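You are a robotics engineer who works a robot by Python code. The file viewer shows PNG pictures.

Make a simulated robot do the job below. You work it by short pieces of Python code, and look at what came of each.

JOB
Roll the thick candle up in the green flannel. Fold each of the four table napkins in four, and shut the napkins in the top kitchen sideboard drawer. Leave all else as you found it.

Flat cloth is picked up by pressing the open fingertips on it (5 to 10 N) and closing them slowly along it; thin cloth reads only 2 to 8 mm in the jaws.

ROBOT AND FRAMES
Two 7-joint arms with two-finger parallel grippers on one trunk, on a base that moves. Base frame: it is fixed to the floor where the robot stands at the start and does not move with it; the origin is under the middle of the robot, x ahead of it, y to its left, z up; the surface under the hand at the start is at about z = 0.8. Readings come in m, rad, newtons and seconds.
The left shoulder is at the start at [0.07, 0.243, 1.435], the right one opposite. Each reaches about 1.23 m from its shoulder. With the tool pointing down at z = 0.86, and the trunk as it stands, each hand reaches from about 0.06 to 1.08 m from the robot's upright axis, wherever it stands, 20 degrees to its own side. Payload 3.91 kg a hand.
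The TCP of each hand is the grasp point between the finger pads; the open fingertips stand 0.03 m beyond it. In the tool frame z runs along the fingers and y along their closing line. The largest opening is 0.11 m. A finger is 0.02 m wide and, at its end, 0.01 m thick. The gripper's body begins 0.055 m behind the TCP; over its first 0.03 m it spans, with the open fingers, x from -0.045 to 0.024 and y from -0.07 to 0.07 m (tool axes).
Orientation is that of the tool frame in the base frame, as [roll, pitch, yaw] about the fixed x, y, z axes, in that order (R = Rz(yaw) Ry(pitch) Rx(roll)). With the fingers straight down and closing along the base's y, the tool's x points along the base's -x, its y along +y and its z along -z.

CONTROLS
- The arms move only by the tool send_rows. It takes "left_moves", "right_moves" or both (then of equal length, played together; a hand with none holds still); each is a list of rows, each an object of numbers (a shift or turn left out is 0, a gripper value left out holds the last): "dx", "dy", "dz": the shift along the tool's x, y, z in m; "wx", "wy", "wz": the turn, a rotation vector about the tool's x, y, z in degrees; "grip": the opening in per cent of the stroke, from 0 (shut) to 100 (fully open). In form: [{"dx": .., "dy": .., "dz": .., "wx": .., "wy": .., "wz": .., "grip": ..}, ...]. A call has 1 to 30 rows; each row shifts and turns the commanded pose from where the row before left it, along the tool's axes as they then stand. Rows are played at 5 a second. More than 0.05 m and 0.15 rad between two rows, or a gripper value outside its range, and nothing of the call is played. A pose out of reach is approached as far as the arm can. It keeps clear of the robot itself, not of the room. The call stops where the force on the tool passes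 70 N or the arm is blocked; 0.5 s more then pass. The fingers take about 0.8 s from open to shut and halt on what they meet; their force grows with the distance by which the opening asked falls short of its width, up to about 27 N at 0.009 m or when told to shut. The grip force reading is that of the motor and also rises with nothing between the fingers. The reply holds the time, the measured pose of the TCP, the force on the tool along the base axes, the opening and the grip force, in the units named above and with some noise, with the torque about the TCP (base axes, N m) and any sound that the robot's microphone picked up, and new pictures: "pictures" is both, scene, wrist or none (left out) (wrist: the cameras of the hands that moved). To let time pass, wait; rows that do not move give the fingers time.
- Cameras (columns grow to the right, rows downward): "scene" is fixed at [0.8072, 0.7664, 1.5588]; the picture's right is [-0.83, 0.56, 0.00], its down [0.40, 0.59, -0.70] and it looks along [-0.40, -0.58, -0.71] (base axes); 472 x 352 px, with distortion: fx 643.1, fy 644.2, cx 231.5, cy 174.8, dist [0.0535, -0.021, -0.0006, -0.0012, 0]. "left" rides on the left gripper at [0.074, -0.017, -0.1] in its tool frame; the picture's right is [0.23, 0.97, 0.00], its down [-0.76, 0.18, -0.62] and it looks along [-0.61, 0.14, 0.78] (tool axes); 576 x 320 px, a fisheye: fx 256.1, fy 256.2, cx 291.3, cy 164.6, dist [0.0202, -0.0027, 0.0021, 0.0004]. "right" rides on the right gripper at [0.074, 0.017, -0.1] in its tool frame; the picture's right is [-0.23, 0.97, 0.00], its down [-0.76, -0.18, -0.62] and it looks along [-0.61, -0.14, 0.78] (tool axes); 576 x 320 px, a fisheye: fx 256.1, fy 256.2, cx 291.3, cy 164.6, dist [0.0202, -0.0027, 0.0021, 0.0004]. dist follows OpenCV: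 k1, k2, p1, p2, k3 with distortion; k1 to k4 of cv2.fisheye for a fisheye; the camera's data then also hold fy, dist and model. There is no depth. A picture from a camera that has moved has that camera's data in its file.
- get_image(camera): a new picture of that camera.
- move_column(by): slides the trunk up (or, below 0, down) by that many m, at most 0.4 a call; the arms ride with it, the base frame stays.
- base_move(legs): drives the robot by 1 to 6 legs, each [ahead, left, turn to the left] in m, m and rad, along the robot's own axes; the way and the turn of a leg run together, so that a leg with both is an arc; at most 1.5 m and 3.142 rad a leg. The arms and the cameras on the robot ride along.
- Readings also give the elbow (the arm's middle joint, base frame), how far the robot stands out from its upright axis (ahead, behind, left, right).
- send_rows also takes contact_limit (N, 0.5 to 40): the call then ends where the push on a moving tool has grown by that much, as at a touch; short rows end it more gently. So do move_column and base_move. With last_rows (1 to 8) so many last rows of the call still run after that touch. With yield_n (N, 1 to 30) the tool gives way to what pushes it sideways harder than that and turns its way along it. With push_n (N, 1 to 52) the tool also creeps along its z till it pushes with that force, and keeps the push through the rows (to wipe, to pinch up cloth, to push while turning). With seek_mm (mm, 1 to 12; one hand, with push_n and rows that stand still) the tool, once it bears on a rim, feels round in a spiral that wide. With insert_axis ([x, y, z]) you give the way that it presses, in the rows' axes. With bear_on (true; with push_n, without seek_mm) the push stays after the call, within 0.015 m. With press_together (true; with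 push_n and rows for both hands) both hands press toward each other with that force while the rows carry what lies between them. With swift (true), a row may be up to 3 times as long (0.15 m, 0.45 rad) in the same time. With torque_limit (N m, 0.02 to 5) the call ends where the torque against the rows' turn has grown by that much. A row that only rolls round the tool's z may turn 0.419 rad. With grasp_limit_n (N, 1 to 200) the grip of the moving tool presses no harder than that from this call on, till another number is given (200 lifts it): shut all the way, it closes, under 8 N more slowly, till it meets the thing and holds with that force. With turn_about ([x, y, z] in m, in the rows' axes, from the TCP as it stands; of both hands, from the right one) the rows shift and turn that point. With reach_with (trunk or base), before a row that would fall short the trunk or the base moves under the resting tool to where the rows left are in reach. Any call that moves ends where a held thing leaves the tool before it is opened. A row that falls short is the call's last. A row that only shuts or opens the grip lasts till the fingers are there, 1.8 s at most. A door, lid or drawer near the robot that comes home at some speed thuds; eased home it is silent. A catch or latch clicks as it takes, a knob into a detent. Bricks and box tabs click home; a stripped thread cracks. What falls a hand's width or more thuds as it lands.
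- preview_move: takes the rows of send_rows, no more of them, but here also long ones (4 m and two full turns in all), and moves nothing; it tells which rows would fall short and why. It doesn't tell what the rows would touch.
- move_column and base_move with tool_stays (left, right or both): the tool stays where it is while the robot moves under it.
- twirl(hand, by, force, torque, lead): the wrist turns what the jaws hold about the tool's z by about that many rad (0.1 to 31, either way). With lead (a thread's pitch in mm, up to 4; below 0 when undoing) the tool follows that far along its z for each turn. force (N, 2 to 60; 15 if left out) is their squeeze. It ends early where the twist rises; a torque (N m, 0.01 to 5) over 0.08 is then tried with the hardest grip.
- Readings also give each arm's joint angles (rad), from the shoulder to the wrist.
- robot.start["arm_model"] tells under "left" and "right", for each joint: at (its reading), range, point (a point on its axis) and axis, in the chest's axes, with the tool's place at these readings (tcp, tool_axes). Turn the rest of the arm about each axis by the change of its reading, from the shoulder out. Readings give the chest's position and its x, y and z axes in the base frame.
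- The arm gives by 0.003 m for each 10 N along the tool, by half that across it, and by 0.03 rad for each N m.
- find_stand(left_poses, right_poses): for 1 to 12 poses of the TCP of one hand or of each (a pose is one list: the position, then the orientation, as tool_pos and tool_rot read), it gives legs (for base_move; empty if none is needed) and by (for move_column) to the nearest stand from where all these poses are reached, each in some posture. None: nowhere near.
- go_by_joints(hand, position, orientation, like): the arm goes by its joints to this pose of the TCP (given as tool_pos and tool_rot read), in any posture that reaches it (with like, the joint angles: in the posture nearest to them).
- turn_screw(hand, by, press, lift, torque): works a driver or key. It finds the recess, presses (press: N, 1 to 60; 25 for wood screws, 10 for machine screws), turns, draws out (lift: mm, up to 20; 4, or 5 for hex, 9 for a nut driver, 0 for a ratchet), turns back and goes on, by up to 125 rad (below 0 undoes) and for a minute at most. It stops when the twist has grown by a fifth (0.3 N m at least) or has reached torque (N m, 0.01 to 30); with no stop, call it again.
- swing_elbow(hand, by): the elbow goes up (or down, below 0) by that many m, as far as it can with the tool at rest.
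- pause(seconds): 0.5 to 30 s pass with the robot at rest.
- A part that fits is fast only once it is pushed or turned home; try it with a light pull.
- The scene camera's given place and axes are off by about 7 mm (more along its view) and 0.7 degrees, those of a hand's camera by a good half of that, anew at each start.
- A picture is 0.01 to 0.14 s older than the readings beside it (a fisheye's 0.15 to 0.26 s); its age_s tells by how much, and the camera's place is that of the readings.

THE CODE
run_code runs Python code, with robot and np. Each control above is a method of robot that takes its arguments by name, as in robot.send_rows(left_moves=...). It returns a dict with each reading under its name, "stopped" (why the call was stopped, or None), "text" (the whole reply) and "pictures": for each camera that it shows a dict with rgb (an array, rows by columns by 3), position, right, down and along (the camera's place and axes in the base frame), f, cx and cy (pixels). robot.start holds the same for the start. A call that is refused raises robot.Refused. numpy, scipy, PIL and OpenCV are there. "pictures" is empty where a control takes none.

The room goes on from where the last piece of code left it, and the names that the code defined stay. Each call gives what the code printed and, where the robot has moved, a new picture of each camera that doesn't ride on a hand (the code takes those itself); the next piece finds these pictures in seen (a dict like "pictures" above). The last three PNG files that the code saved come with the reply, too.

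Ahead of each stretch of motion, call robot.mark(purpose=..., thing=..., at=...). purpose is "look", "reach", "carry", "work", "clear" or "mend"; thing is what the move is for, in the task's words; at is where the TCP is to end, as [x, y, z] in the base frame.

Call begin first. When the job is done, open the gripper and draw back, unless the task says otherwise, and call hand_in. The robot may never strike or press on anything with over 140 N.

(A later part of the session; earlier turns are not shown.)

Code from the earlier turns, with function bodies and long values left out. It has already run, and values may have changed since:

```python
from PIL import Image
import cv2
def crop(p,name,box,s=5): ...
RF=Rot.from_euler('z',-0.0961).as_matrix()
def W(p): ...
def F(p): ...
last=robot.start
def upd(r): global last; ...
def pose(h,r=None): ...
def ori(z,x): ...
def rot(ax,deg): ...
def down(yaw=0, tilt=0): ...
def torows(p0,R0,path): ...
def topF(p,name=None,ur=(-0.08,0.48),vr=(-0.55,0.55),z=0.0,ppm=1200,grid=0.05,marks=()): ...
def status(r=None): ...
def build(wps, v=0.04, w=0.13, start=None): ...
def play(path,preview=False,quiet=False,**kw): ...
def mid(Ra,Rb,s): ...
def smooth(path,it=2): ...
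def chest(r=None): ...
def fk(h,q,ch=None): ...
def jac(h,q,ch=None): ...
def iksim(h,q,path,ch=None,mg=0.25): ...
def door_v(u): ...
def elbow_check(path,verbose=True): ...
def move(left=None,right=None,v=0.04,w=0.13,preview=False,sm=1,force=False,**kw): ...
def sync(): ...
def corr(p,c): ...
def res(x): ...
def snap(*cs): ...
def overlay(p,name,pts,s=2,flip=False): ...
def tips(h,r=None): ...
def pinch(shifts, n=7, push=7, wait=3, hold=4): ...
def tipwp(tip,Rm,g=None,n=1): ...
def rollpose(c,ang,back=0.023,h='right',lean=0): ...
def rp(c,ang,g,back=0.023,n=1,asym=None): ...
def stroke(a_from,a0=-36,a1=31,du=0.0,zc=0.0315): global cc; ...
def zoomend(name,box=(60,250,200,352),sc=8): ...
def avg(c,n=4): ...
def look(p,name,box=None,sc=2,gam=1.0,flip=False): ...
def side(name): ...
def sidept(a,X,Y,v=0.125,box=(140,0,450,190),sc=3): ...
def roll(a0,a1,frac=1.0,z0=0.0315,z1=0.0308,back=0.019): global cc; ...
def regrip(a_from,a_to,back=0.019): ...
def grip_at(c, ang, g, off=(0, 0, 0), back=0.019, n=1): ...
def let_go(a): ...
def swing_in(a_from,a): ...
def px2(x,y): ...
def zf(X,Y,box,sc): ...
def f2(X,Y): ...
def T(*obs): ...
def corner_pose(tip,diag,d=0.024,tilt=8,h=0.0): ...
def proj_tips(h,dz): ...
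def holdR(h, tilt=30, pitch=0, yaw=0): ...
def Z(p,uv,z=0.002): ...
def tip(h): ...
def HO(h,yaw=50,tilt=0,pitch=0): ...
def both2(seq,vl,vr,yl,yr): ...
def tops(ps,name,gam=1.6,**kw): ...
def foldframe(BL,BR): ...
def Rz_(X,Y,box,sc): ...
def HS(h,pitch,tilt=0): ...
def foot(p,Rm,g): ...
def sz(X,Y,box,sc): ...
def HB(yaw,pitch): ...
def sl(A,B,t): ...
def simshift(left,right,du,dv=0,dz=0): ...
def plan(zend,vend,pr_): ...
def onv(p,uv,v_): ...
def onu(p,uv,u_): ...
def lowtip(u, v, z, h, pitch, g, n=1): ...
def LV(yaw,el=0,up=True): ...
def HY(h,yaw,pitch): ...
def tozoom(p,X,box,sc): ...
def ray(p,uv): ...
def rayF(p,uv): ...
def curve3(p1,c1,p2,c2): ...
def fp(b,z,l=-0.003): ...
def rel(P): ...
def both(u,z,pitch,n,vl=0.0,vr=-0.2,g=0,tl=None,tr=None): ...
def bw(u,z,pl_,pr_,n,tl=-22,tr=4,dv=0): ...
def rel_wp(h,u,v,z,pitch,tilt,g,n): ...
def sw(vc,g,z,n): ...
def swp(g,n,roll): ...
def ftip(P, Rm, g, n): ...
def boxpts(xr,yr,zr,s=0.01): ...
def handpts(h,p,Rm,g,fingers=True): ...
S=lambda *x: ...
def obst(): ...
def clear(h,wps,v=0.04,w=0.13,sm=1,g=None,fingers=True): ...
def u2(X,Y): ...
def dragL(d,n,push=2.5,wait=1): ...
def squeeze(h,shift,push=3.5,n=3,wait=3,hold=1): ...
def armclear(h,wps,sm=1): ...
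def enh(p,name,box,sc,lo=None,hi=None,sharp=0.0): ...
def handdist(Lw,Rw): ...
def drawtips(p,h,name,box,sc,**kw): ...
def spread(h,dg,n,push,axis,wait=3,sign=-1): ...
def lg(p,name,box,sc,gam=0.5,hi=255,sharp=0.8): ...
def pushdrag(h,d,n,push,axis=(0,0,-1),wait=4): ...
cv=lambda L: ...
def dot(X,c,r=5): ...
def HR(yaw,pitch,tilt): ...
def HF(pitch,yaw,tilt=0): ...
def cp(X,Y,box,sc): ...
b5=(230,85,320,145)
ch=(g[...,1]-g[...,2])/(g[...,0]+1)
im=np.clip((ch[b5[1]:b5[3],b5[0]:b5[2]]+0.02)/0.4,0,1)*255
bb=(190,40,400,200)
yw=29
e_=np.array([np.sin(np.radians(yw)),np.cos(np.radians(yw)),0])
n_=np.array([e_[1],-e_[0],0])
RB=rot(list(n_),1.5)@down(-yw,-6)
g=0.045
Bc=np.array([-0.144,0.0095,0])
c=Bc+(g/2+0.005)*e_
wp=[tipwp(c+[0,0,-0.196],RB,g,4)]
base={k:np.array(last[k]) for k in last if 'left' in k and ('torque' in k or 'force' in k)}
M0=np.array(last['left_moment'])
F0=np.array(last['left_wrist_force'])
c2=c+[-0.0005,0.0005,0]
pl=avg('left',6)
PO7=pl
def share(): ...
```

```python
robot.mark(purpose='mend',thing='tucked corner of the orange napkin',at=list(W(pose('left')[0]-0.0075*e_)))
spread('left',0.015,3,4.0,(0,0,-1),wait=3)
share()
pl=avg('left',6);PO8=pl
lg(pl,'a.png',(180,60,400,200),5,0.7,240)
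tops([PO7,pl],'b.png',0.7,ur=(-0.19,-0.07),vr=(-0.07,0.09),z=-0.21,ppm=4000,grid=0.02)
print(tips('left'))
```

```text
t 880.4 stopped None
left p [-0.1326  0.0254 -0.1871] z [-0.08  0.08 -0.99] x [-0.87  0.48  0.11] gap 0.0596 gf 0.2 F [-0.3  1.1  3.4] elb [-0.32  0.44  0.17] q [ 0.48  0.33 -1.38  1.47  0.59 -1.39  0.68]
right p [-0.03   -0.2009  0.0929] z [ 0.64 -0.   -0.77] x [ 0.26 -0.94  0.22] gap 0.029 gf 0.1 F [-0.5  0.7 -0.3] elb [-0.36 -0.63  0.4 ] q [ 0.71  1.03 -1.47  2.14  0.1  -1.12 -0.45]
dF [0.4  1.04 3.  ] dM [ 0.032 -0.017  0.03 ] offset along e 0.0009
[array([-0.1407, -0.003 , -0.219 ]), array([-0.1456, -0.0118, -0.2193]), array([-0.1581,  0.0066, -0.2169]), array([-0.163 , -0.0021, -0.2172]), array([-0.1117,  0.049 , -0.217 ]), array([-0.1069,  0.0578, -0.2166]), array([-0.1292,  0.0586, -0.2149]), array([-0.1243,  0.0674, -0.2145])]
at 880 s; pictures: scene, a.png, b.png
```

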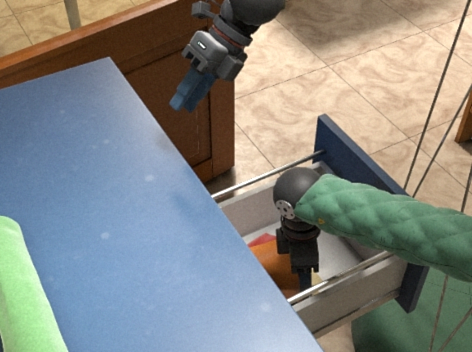

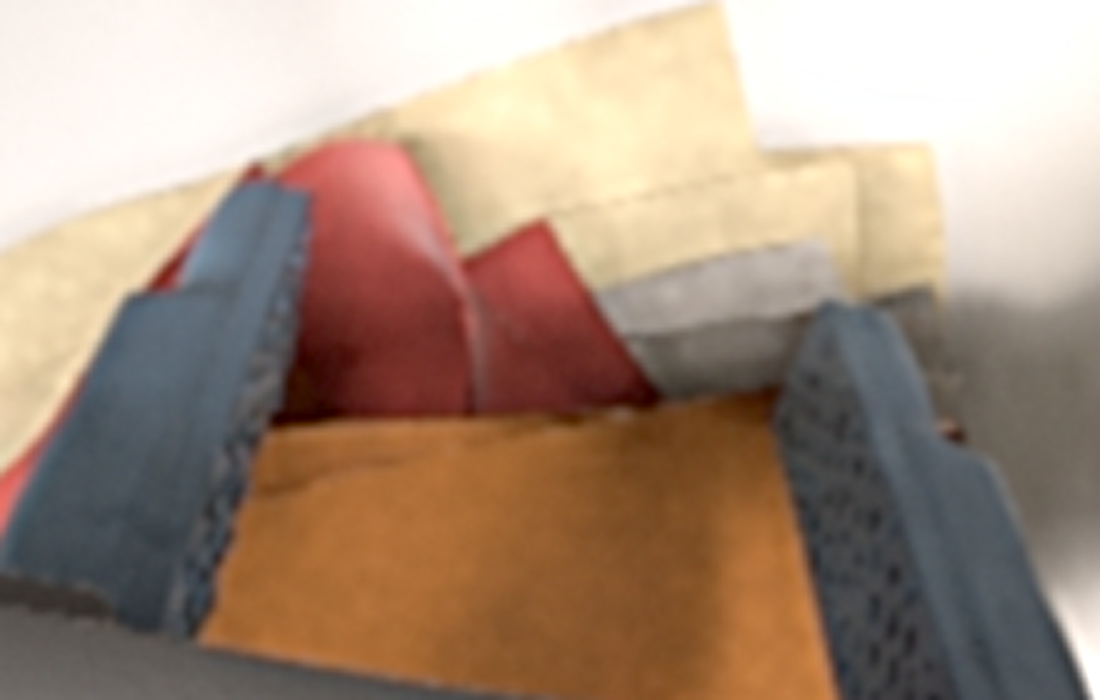

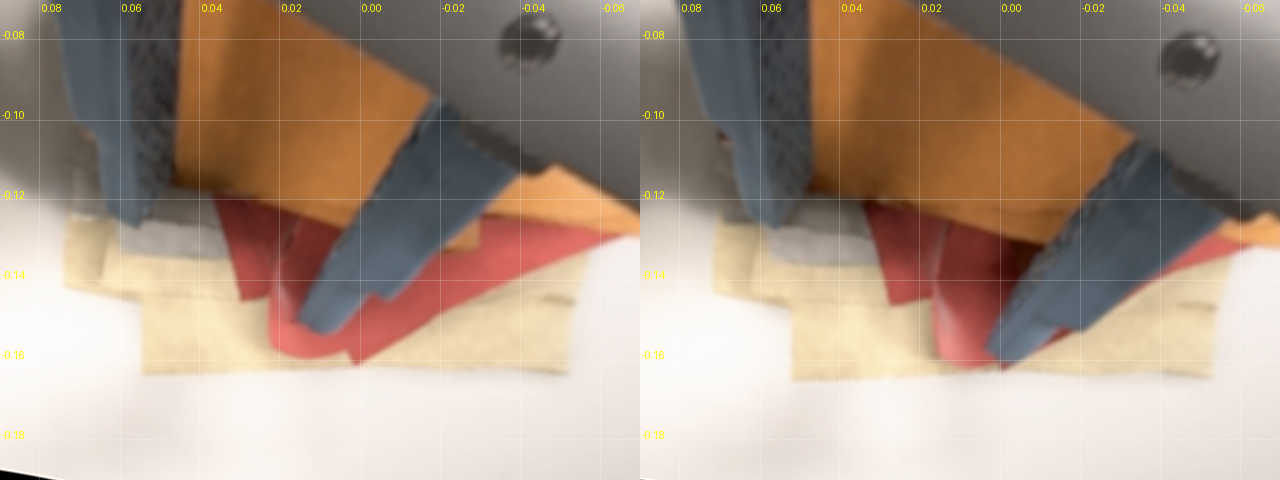

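```python
robot.mark(purpose='mend',thing='tucked corner of the orange napkin',at=list(W(pose('left')[0]-0.009*e_)))
spread('left',0.018,3,3.0,(0,0,-1),wait=1)
share()
pl=avg('left',6);PO9=pl
lg(pl,'a.png',(160,50,400,200),5,0.6,240)
tops([PO8,pl],'b.png',0.7,ur=(-0.19,-0.07),vr=(-0.08,0.08),z=-0.21,ppm=4000,grid=0.02)
print(tips('left'))
```

```text
t 881.6 stopped None
left p [-0.1376  0.0177 -0.1873] z [-0.07  0.08 -0.99] x [-0.87  0.48  0.1 ] gap 0.0779 gf 0.9 F [-0.3  0.6  2. ] elb [-0.32  0.44  0.17] q [ 0.47  0.32 -1.38  1.47  0.58 -1.39  0.68]
right p [-0.03   -0.2009  0.0929] z [ 0.64 -0.   -0.77] x [ 0.26 -0.94  0.22] gap 0.029 gf 0.0 F [-0.5  0.8 -0.4] elb [-0.36 -0.63  0.4 ] q [ 0.71  1.03 -1.47  2.14  0.1  -1.12 -0.45]
dF [0.45 0.55 1.6 ] dM [ 0.041 -0.006  0.01 ] offset along e 0.0111
[array([-0.1501, -0.0188, -0.2194]), array([-0.155 , -0.0276, -0.2197]), array([-0.1675, -0.0092, -0.2173]), array([-0.1724, -0.018 , -0.2176]), array([-0.1122,  0.0492, -0.2169]), array([-0.1074,  0.0579, -0.2166]), array([-0.1297,  0.0588, -0.2149]), array([-0.1248,  0.0676, -0.2146])]
at 882 s; pictures: scene, a.png, b.png
```

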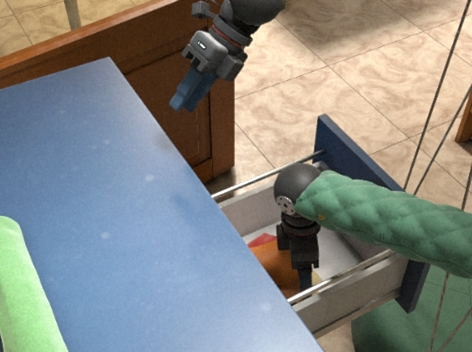

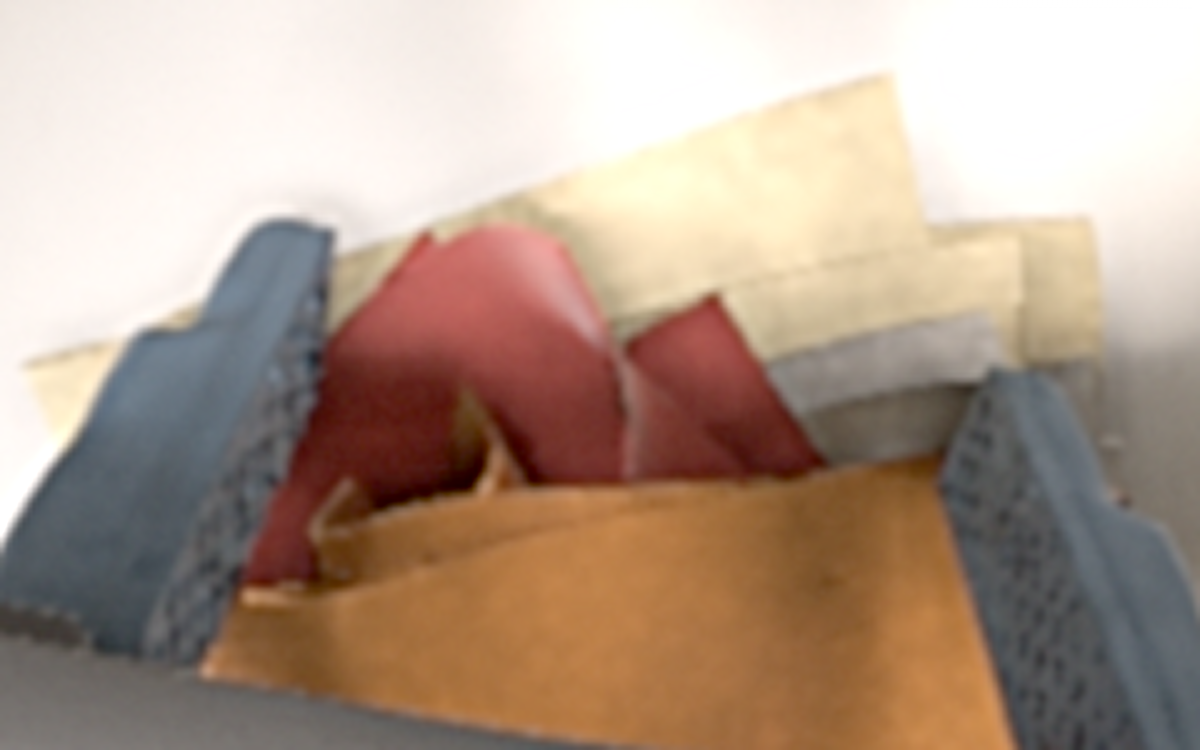

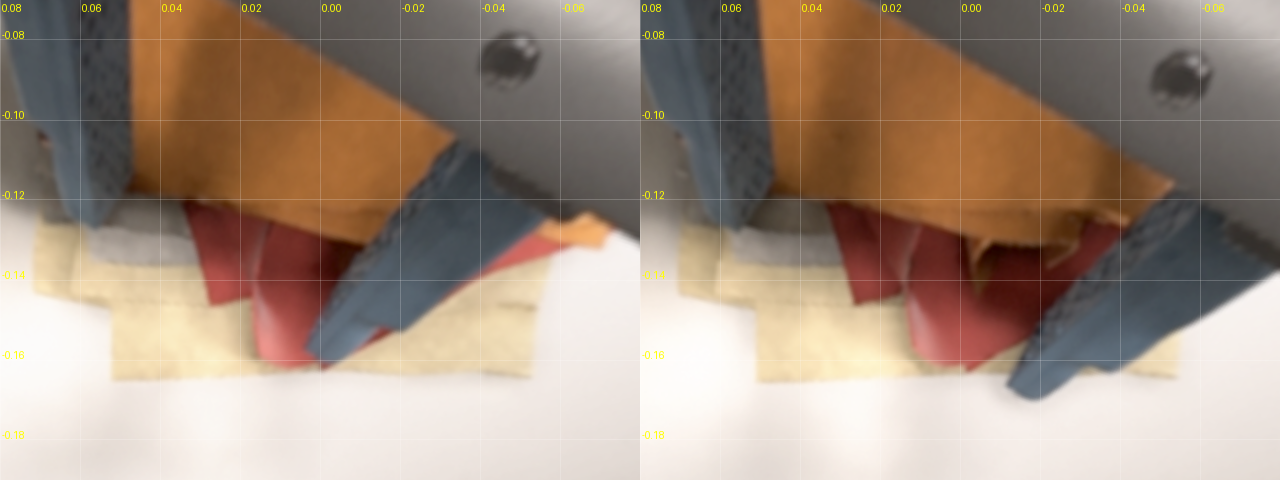

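```python
pl=avg('left',12);PO9=pl
b5=(205,110,295,180)
lg(pl,'a.png',b5,12,0.65,170,1.0)
g_=pl['rgb'].astype(float);ch=(g_[...,1]-g_[...,2])/(g_[...,0]+1)
im=np.clip((ch[b5[1]:b5[3],b5[0]:b5[2]]+0.02)/0.4,0,1)*255
Image.fromarray(cv2.resize(im.astype(np.float32),None,fx=12,fy=12,interpolation=cv2.INTER_CUBIC).clip(0,255).astype(np.uint8)).save('b.png')
bb=(160,50,400,200)
for nm,XY in dict(t1=(463,378),ridge=(500,450),r2=(478,492),base=(527,483),t3=(345,480),fold=(312,530),h=(420,500)).items(): print(nm,[Z(pl,cp(*XY,bb,5),z).round(4) for z in (-0.215,-0.21,-0.2)])
print(rayF(pl,(250,135)))
```

```text
t1 [array([-0.1427, -0.0051, -0.215 ]), array([-0.1447, -0.004 , -0.21  ]), array([-0.1487, -0.0017, -0.2   ])]
ridge [array([-0.1321, -0.0042, -0.215 ]), array([-0.1345, -0.003 , -0.21  ]), array([-0.1393, -0.0008, -0.2   ])]
r2 [array([-0.1274, -0.0088, -0.215 ]), array([-0.13  , -0.0075, -0.21  ]), array([-0.1351, -0.0049, -0.2   ])]
base [array([-0.1267, -0.0025, -0.215 ]), array([-0.1293, -0.0015, -0.21  ]), array([-0.1345,  0.0006, -0.2   ])]
t3 [array([-0.1343, -0.0241, -0.215 ]), array([-0.1366, -0.0223, -0.21  ]), array([-0.1413, -0.0186, -0.2   ])]
fold [array([-0.1289, -0.0311, -0.215 ]), array([-0.1314, -0.029 , -0.21  ]), array([-0.1365, -0.0249, -0.2   ])]
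h [array([-0.1286, -0.0161, -0.215 ]), array([-0.1311, -0.0146, -0.21  ]), array([-0.1362, -0.0115, -0.2   ])]
(array([-0.1992,  0.0269, -0.0757]), array([ 0.3958, -0.228 , -0.8896]))
at 882 s; pictures: a.png, b.png
```

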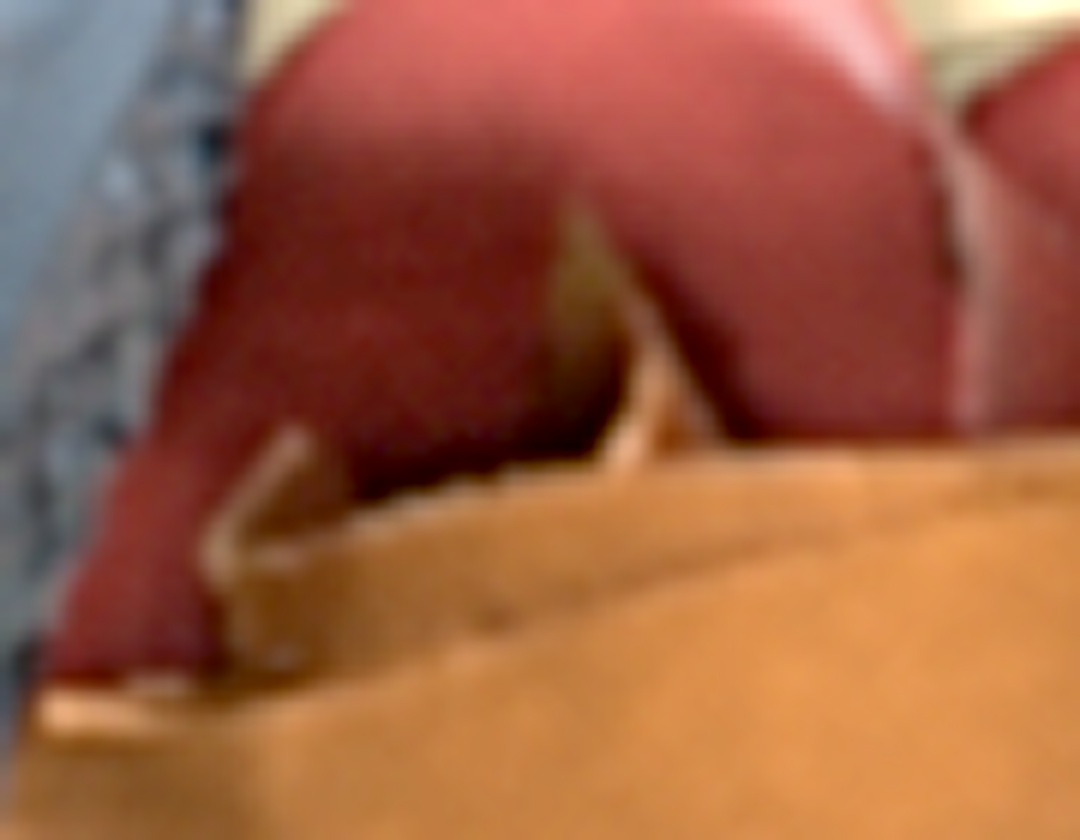

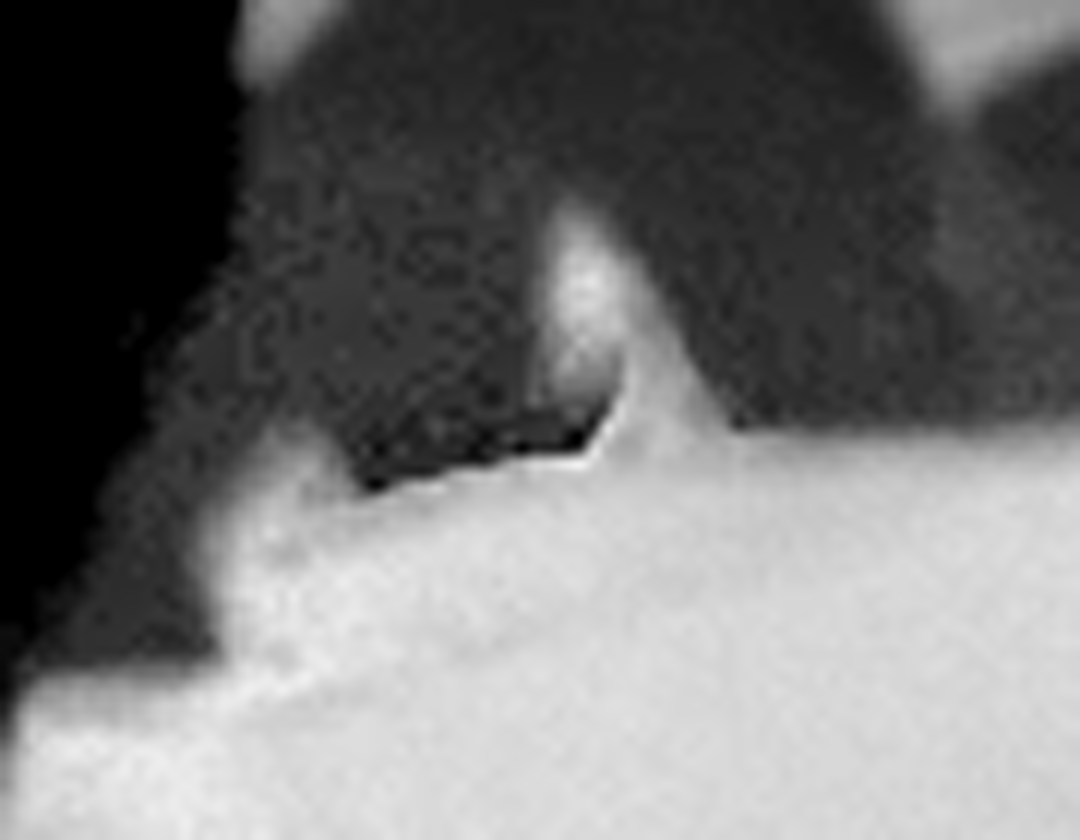

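```python
t0=tip('left');R0=pose('left')[1]
wp=[tipwp(t0+[0,0,0.018],R0,0.078,2),tipwp((-0.146,0.008,-0.190),down(-16,-5),0.045,3),tipwp((-0.149,-0.001,-0.199),down(-4,-5),0.018,3)]
clear('left',wp);armclear('left',wp)
robot.mark(purpose='mend',thing='tucked corner of the orange napkin',at=list(W(wp[-1][0])))
move(left=wp,quiet=True)
pl=avg('left',10);PO10=pl
lg(pl,'a.png',(230,70,360,180),8,0.65,220)
tops([pl],'b.png',0.7,ur=(-0.19,-0.07),vr=(-0.08,0.08),z=-0.207,ppm=5000,grid=0.02)
print(tips('left'))
```

```text
left clear [0.026, 0.026, 0.028, 0.031, 0.032, 0.032, 0.033, 0.034] worst at [-0.124  0.112 -0.12 ]
left forearm [0.059, 0.063, 0.063, 0.062, 0.059, 0.056, 0.051, 0.047] worst [-0.268  0.162 -0.022]
   ["left joints allow a turn about the tool's z of: [4.712, -2.618]", 'stops so far: 1']
[array([-0.1399, -0.011 , -0.2005]), array([-0.1406, -0.0209, -0.2004]), array([-0.1598, -0.0095, -0.1986]), array([-0.1605, -0.0195, -0.1986]), array([-0.1387,  0.0068, -0.2005]), array([-0.1379,  0.0168, -0.2006]), array([-0.1585,  0.0082, -0.1987]), array([-0.1578,  0.0182, -0.1987])]
at 884 s; pictures: scene, a.png, b.png
```

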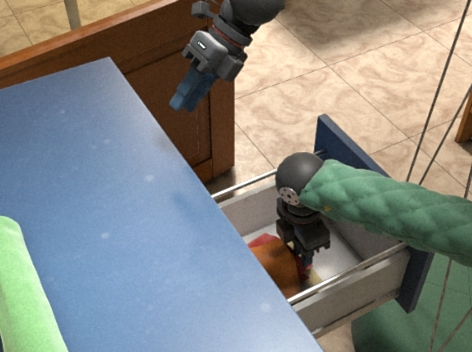

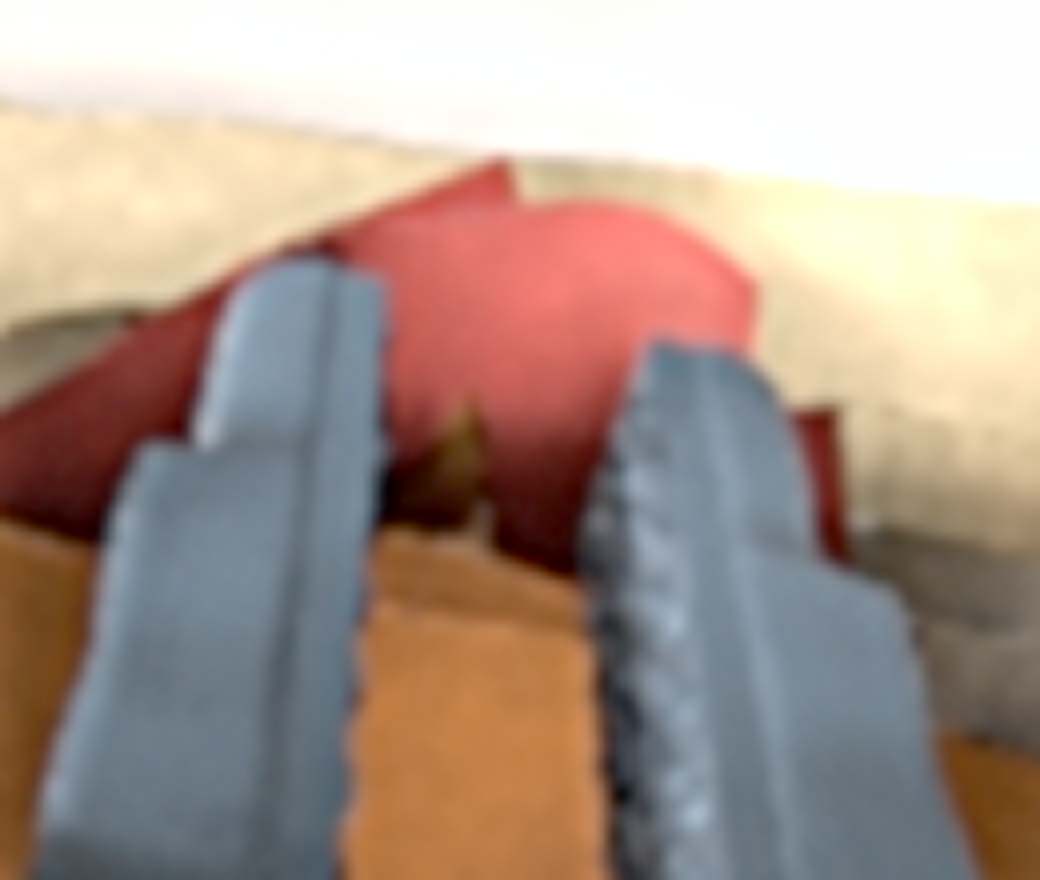

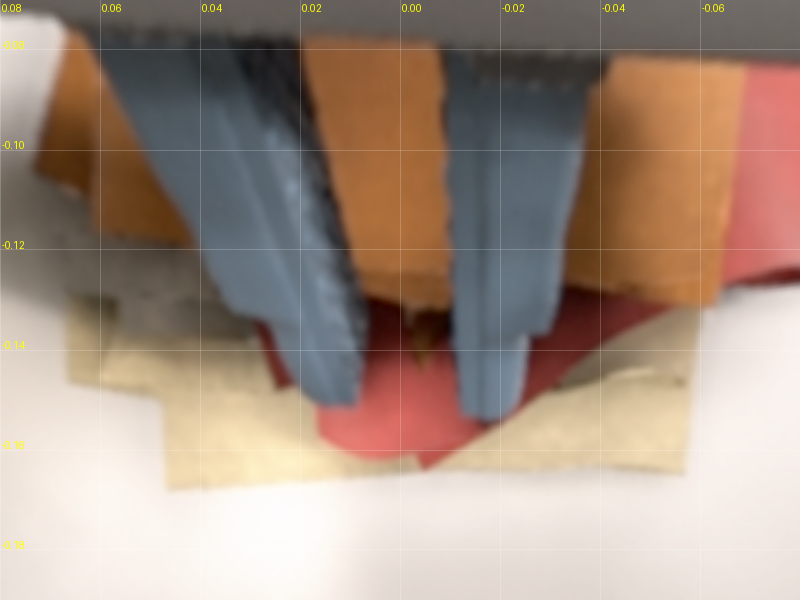

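```python
Rp=down(-4,-5)
move(left=[tipwp((-0.1485,-0.002,-0.2125),Rp,0.0135,3)],sm=0)
pl=avg('left',10);PO11=pl
lg(pl,'a.png',(230,70,360,180),8,0.6,200)
print(tips('left'))
```

```text
["left joints allow a turn about the tool's z of: [4.712, -2.618]", 'stops so far: 1']
t 884.7 stopped None
left p [-0.1458 -0.0025 -0.183 ] z [-0.08  0.01 -1.  ] x [-0.99  0.07  0.08] gap 0.0139 gf 0.2 F [-0.3 -0.3  0.3] elb [-0.36  0.43  0.15] q [ 0.38  0.29 -1.25  1.49  0.53 -1.39  1.04]
right p [-0.03   -0.2009  0.0928] z [ 0.64 -0.   -0.77] x [ 0.26 -0.94  0.22] gap 0.029 gf 0.1 F [-0.5  0.9 -0.3] elb [-0.36 -0.63  0.4 ] q [ 0.71  1.03 -1.47  2.14  0.1  -1.12 -0.45]
[array([-0.1388, -0.0099, -0.2137]), array([-0.1395, -0.0199, -0.2137]), array([-0.1587, -0.0085, -0.2121]), array([-0.1594, -0.0185, -0.2121]), array([-0.1378,  0.0039, -0.2137]), array([-0.1371,  0.0139, -0.2137]), array([-0.1577,  0.0054, -0.2121]), array([-0.157 ,  0.0153, -0.2121])]
at 885 s; pictures: scene, a.png
```

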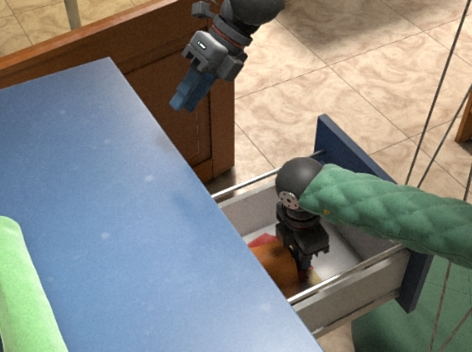

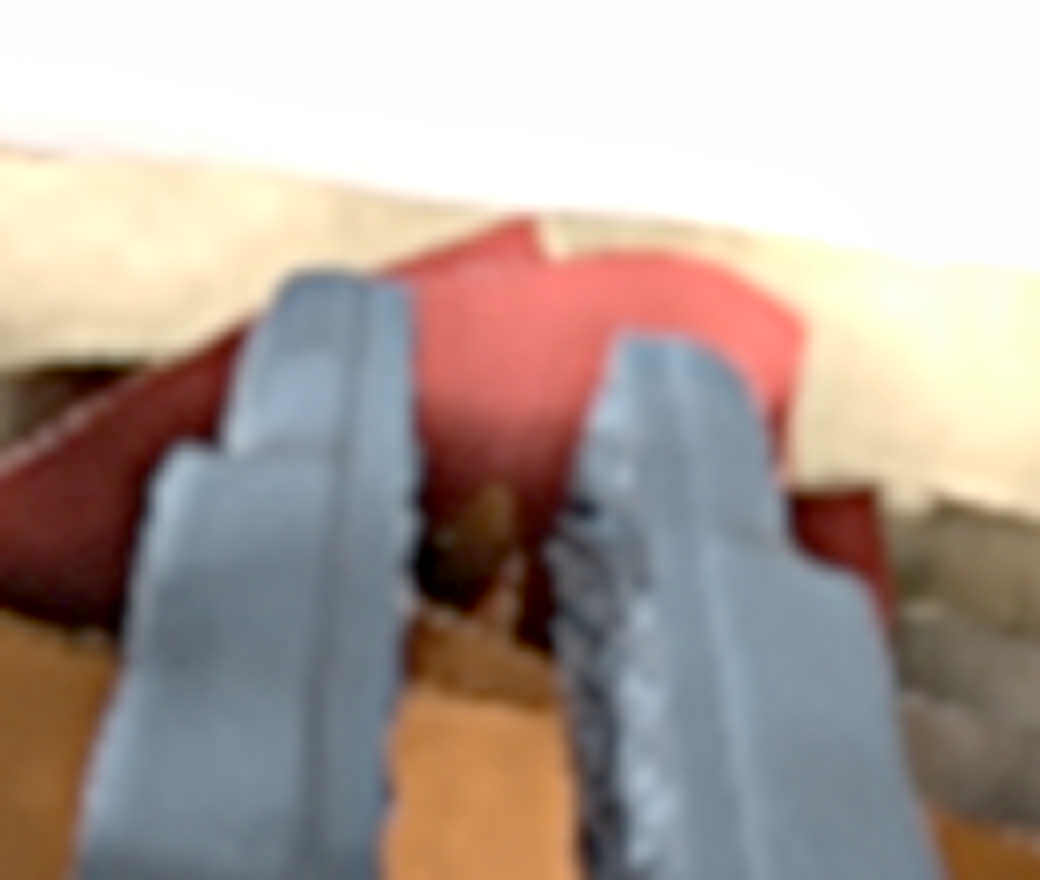

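```python
bA=(230,70,360,180);b5=(205,110,295,180)
print('tip');T((PO9,cp(575,200,b5,12)),(PO10,cp(470,400,bA,8)),(PO11,cp(497,483,bA,8)))
print('junction');T((PO9,cp(645,340,b5,12)),(PO10,cp(485,500,bA,8)),(PO11,cp(515,560,bA,8)))
print('redcorner');T((PO9,cp(430,235,(160,50),5)),(PO10,cp(508,158,bA,8)),(PO11,cp(532,215,bA,8)))
print('red2');T((PO9,cp(717,295,(160,50),5)),(PO10,cp(838,410,bA,8)),(PO11,cp(875,488,bA,8)))
for nm,XY in dict(Aback=(550,540),Afront=(620,335),Bfront=(410,285)).items(): print(nm,Z(PO11,cp(*XY,bA,8),-0.213))
for z in (-0.212,-0.208,-0.204): print(z,Z(PO11,cp(490,630,bA,8),z),Z(PO10,cp(470,540,bA,8),z),Z(PO9,cp(620,460,b5,12),z))
```

```text
tip
[-0.1442 -0.0036 -0.206 ] [[np.float64(0.1), np.float64(2.4)], [np.float64(0.9), np.float64(0.1)], [np.float64(-0.1), np.float64(-2.3)]]
junction
[-0.1387 -0.0017 -0.202 ] [[np.float64(0.3), np.float64(1.4)], [np.float64(0.7), np.float64(-1.4)], [np.float64(-0.5), np.float64(0.1)]]
redcorner
[-0.1602 -0.0032 -0.2175] [[np.float64(-0.2), np.float64(-0.1)], [np.float64(0.2), np.float64(1.0)], [np.float64(-0.2), np.float64(-0.9)]]
red2
[-0.1449  0.0264 -0.2116] [[np.float64(-0.2), np.float64(0.2)], [np.float64(-0.3), np.float64(1.0)], [np.float64(0.6), np.float64(-1.2)]]
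Aback [-0.135   0.0023 -0.213 ]
Afront [-0.1528  0.0045 -0.213 ]
Bfront [-0.1544 -0.0114 -0.213 ]
-0.212 [-0.1268 -0.0012 -0.212 ] [-0.1289 -0.0017 -0.212 ] [-0.1288 -0.0074 -0.212 ]
-0.208 [-0.1292 -0.0016 -0.208 ] [-0.1309 -0.0021 -0.208 ] [-0.1308 -0.0064 -0.208 ]
-0.204 [-0.1315 -0.0021 -0.204 ] [-0.133  -0.0024 -0.204 ] [-0.1329 -0.0054 -0.204 ]
at 885 s; pictures: none, as the robot has not moved
```

```python
robot.mark(purpose='mend',thing='tucked corner of the orange napkin',at=list(W(np.array((-0.1435,-0.002,-0.177)))))
move(left=[tipwp((-0.1458,-0.002,-0.2135),Rp,0.0135,2),tipwp((-0.1458,-0.002,-0.2135),Rp,0.0,3),tipwp((-0.1458,-0.002,-0.2135),Rp,0.0,2)],sm=0)
pl=avg('left',6);lg(pl,'a.png',(230,70,360,180),8,0.6,200)
move(left=[tipwp((-0.147,-0.006,-0.203),rot([1,0,0],-2)@Rp,0.0,3)],sm=0)
pl=avg('left',8);PO12=pl
lg(pl,'b.png',(200,60,380,190),6,0.6,220)
print(tips('left'))
```

```text
["left joints allow a turn about the tool's z of: [4.712, -2.618]", 'stops so far: 1']
t 887.8 stopped None
left p [-0.1431 -0.0019 -0.1836] z [-0.09  0.01 -1.  ] x [-0.99  0.07  0.09] gap 0.0011 gf 26.8 F [-0.8 -0.3  0.5] elb [-0.36  0.42  0.15] q [ 0.38  0.29 -1.25  1.48  0.54 -1.4   1.03]
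right p [-0.03   -0.2009  0.0929] z [ 0.64 -0.   -0.77] x [ 0.26 -0.94  0.22] gap 0.029 gf 0.0 F [-0.5  0.9 -0.2] elb [-0.36 -0.63  0.4 ] q [ 0.71  1.03 -1.47  2.14  0.1  -1.12 -0.45]
   ["left joints allow a turn about the tool's z of: [4.712, -2.618]", 'stops so far: 1']
t 888.7 stopped None
left p [-0.145  -0.0051 -0.1734] z [-0.08 -0.03 -1.  ] x [-0.99  0.07  0.08] gap 0.0011 gf 27.0 F [-0.7  0.   0.4] elb [-0.36  0.43  0.15] q [ 0.37  0.3  -1.24  1.51  0.54 -1.38  1.03]
right p [-0.0301 -0.2009  0.093 ] z [ 0.64 -0.   -0.77] x [ 0.26 -0.94  0.22] gap 0.029 gf 0.1 F [-0.4  0.9 -0.4] elb [-0.36 -0.63  0.4 ] q [ 0.71  1.03 -1.47  2.14  0.1  -1.12 -0.45]
[array([-0.1375, -0.0072, -0.2041]), array([-0.1382, -0.0172, -0.2037]), array([-0.1574, -0.0058, -0.2025]), array([-0.1581, -0.0157, -0.2021]), array([-0.1375, -0.0061, -0.2041]), array([-0.1368,  0.0038, -0.2044]), array([-0.1573, -0.0047, -0.2025]), array([-0.1566,  0.0053, -0.2028])]
at 889 s; pictures: scene, a.png, b.png
```

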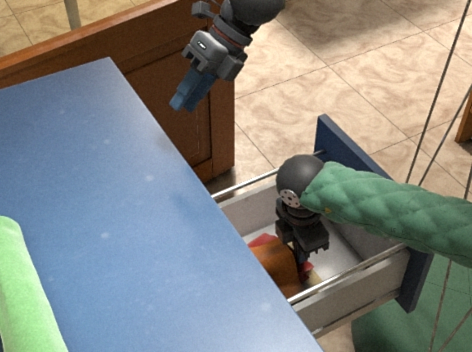

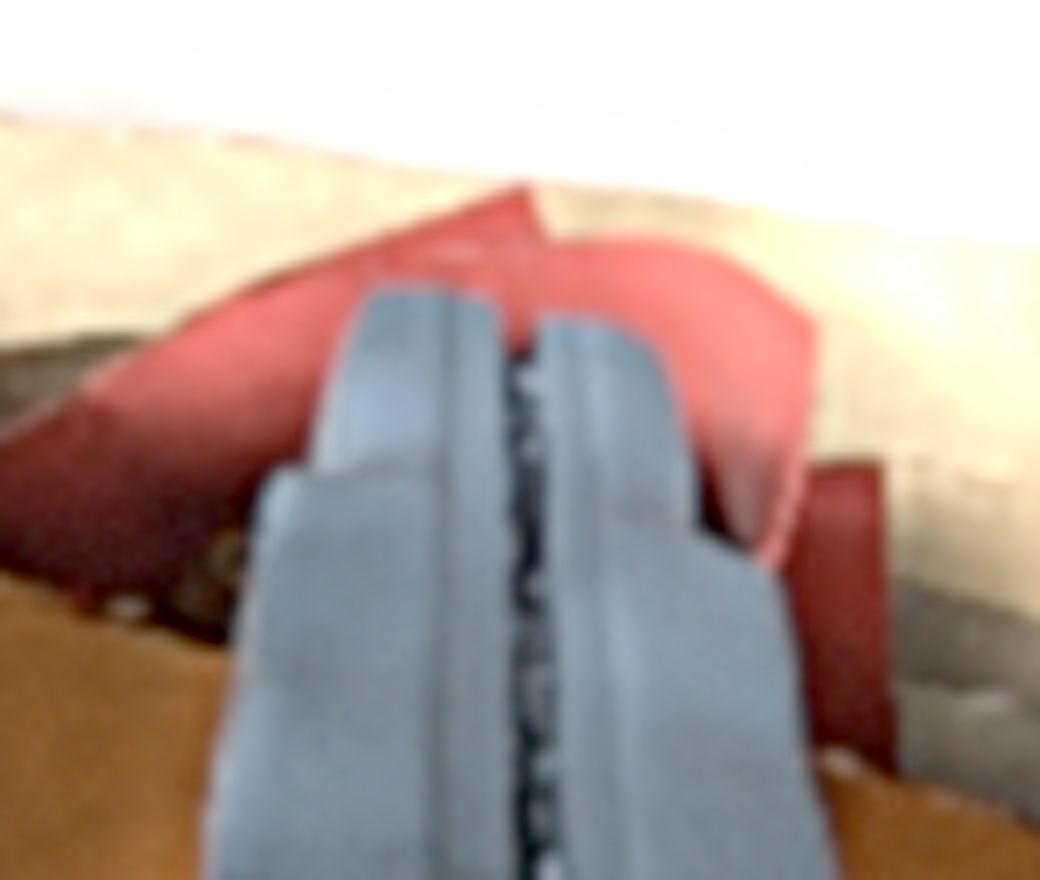

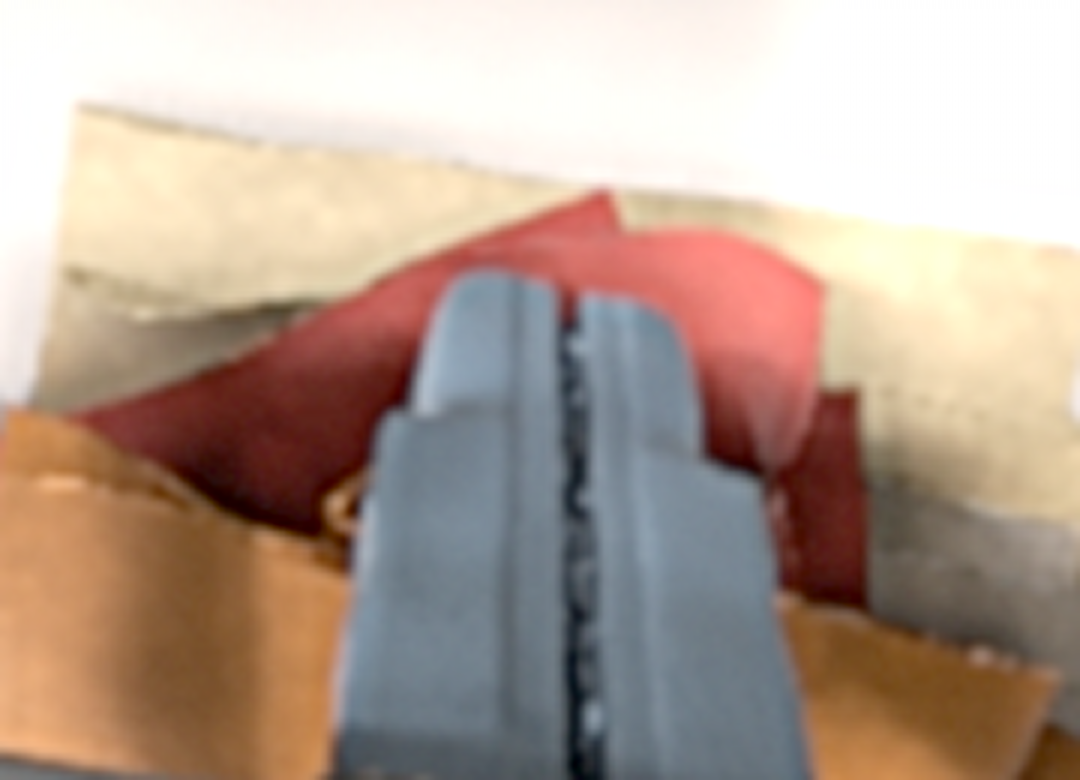

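```python
wp=[tipwp((-0.152,-0.020,-0.199),rot([1,0,0],-8)@down(-6,-4),0.0,3),tipwp((-0.156,-0.036,-0.199),rot([1,0,0],-15)@down(-8,-3),0.0,3)]
wp2=wp+[tipwp((-0.158,-0.06,-0.205),rot([1,0,0],-24)@down(-8,-3),0.0,3)]
clear('left',wp2);armclear('left',wp2)
robot.mark(purpose='mend',thing='tucked corner of the orange napkin',at=list(W(wp[-1][0])))
move(left=wp)
pl=avg('left',8);PO13=pl
lg(pl,'a.png',(200,60,420,200),5,0.6,220)
tops([pl],'b.png',0.7,ur=(-0.19,-0.07),vr=(-0.10,0.08),z=-0.207,ppm=5000,grid=0.02)
ps=avg('scene',6);lg(ps,'c.png',(240,225,320,305),10,0.6,200)
print(tips('left'))
```

```text
left clear [0.032, 0.03, 0.027, 0.025, 0.023, 0.021, 0.02, 0.019, 0.018] worst at [-0.268 -0.03  -0.083]
left forearm [0.043, 0.042, 0.041, 0.039, 0.037, 0.034, 0.03, 0.026, 0.021] worst [-0.268  0.162 -0.022]
   ["left joints allow a turn about the tool's z of: [4.887, -2.618]", 'stops so far: 1']
t 890.3 stopped None
left p [-0.1544 -0.0286 -0.1695] z [-0.05 -0.25 -0.97] x [-0.99  0.14  0.01] gap 0.0011 gf 26.6 F [-0.7 -0.2  0.2] elb [-0.38  0.45  0.15] q [ 0.33  0.33 -1.21  1.55  0.6  -1.17  0.92]
right p [-0.03   -0.2009  0.0929] z [ 0.64 -0.   -0.77] x [ 0.26 -0.94  0.22] gap 0.029 gf 0.0 F [-0.3  0.8 -0.3] elb [-0.36 -0.63  0.4 ] q [ 0.71  1.03 -1.47  2.14  0.1  -1.12 -0.45]
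[array([-0.1461, -0.0382, -0.1985]), array([-0.1474, -0.0477, -0.1959]), array([-0.1658, -0.0353, -0.1982]), array([-0.1672, -0.0449, -0.1956]), array([-0.1459, -0.0371, -0.1988]), array([-0.1445, -0.0275, -0.2013]), array([-0.1657, -0.0342, -0.1985]), array([-0.1643, -0.0247, -0.2011])]
at 890 s; pictures: scene, a.png, b.png, c.png
```

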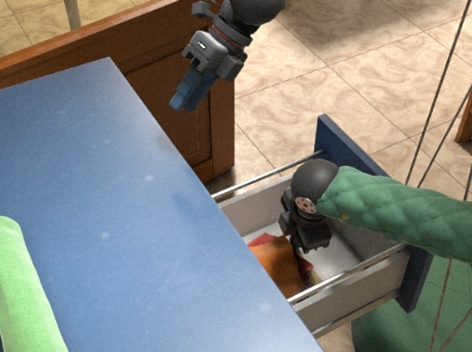

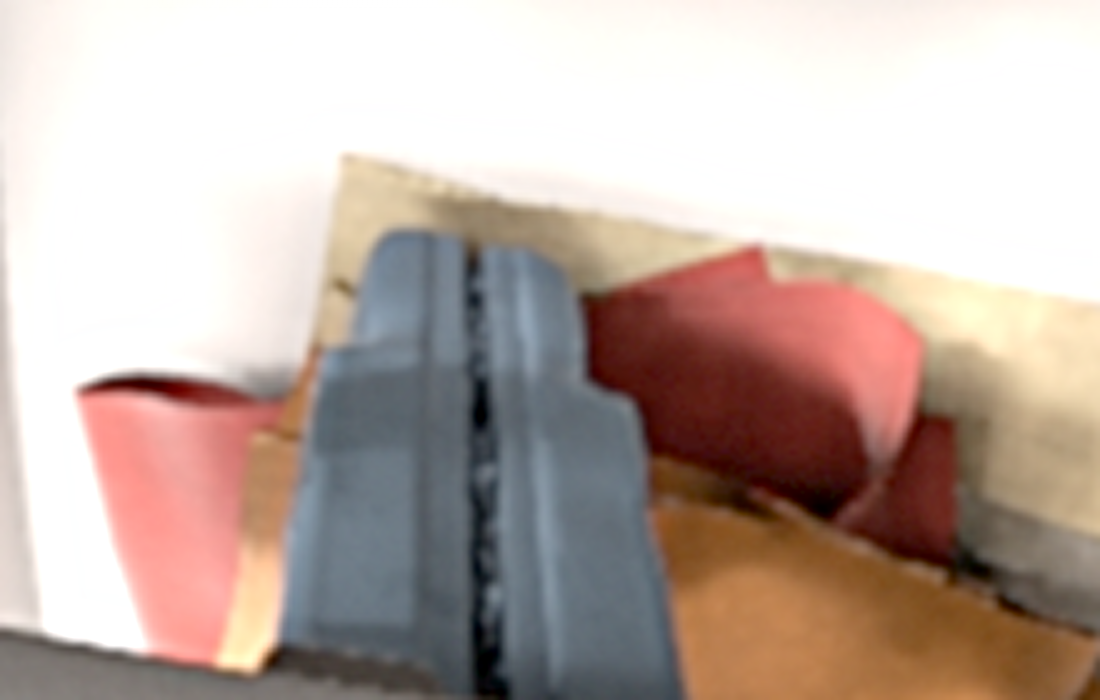

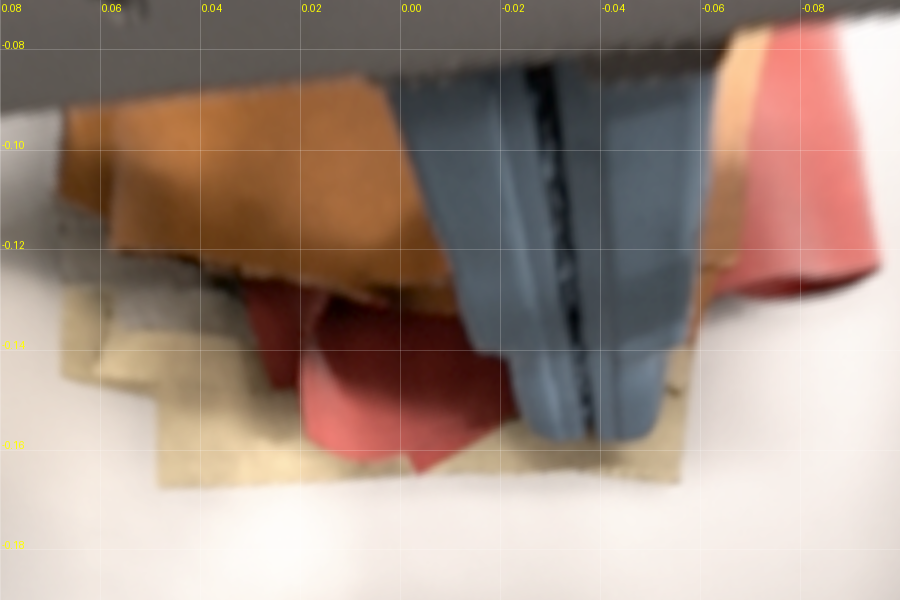

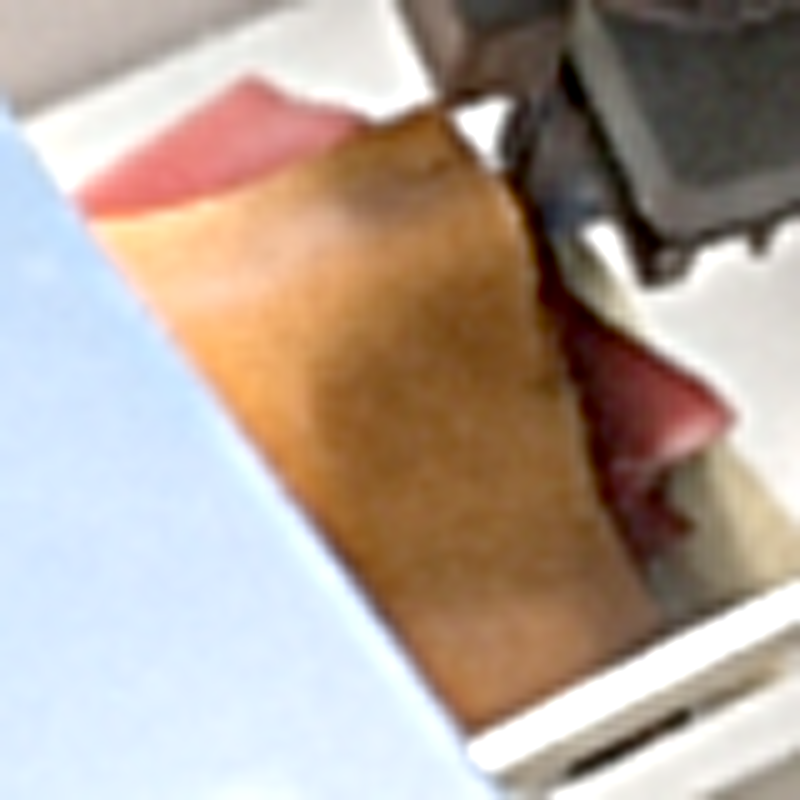

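```python
wp=[tipwp((-0.158,-0.050,-0.200),rot([1,0,0],-20)@down(-8,-5),0.0,3),tipwp((-0.159,-0.063,-0.205),rot([1,0,0],-24)@down(-8,-7),0.0,3)]
clear('left',wp);armclear('left',wp)
robot.mark(purpose='mend',thing='tucked corner of the orange napkin',at=list(W(wp[-1][0])))
move(left=wp)
pl=avg('left',8);PO14=pl
lg(pl,'a.png',(200,60,460,210),4,0.6,220)
tops([pl],'b.png',0.7,ur=(-0.19,-0.07),vr=(-0.11,0.08),z=-0.207,ppm=5000,grid=0.02)
ps=avg('scene',6);lg(ps,'c.png',(240,225,320,305),10,0.6,200)
print(tips('left'))
```

```text
left clear [0.021, 0.022, 0.022, 0.02, 0.018, 0.015] worst at [-0.116 -0.112 -0.112]
left forearm [0.033, 0.032, 0.031, 0.03, 0.028, 0.026] worst [-0.268  0.162 -0.022]
   ["left joints allow a turn about the tool's z of: [4.887, -2.793]", 'stops so far: 1']
t 892.1 stopped None
left p [-0.1546 -0.0508 -0.1782] z [-0.12 -0.39 -0.91] x [-0.98  0.18  0.06] gap 0.0011 gf 26.9 F [-0.3  0.2  0.2] elb [-0.38  0.44  0.14] q [ 0.33  0.31 -1.19  1.49  0.77 -1.07  0.78]
right p [-0.0298 -0.2009  0.0927] z [ 0.64 -0.   -0.77] x [ 0.26 -0.94  0.22] gap 0.029 gf 0.0 F [-0.4  0.8 -0.3] elb [-0.36 -0.63  0.4 ] q [ 0.71  1.03 -1.47  2.14  0.1  -1.12 -0.45]
[array([-0.1486, -0.0647, -0.206 ]), array([-0.15  , -0.0737, -0.2019]), array([-0.1683, -0.0611, -0.2048]), array([-0.1697, -0.0702, -0.2008]), array([-0.1485, -0.0637, -0.2064]), array([-0.1471, -0.0546, -0.2104]), array([-0.1681, -0.0601, -0.2052]), array([-0.1667, -0.0511, -0.2093])]
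at 892 s; pictures: scene, a.png, b.png, c.png
```

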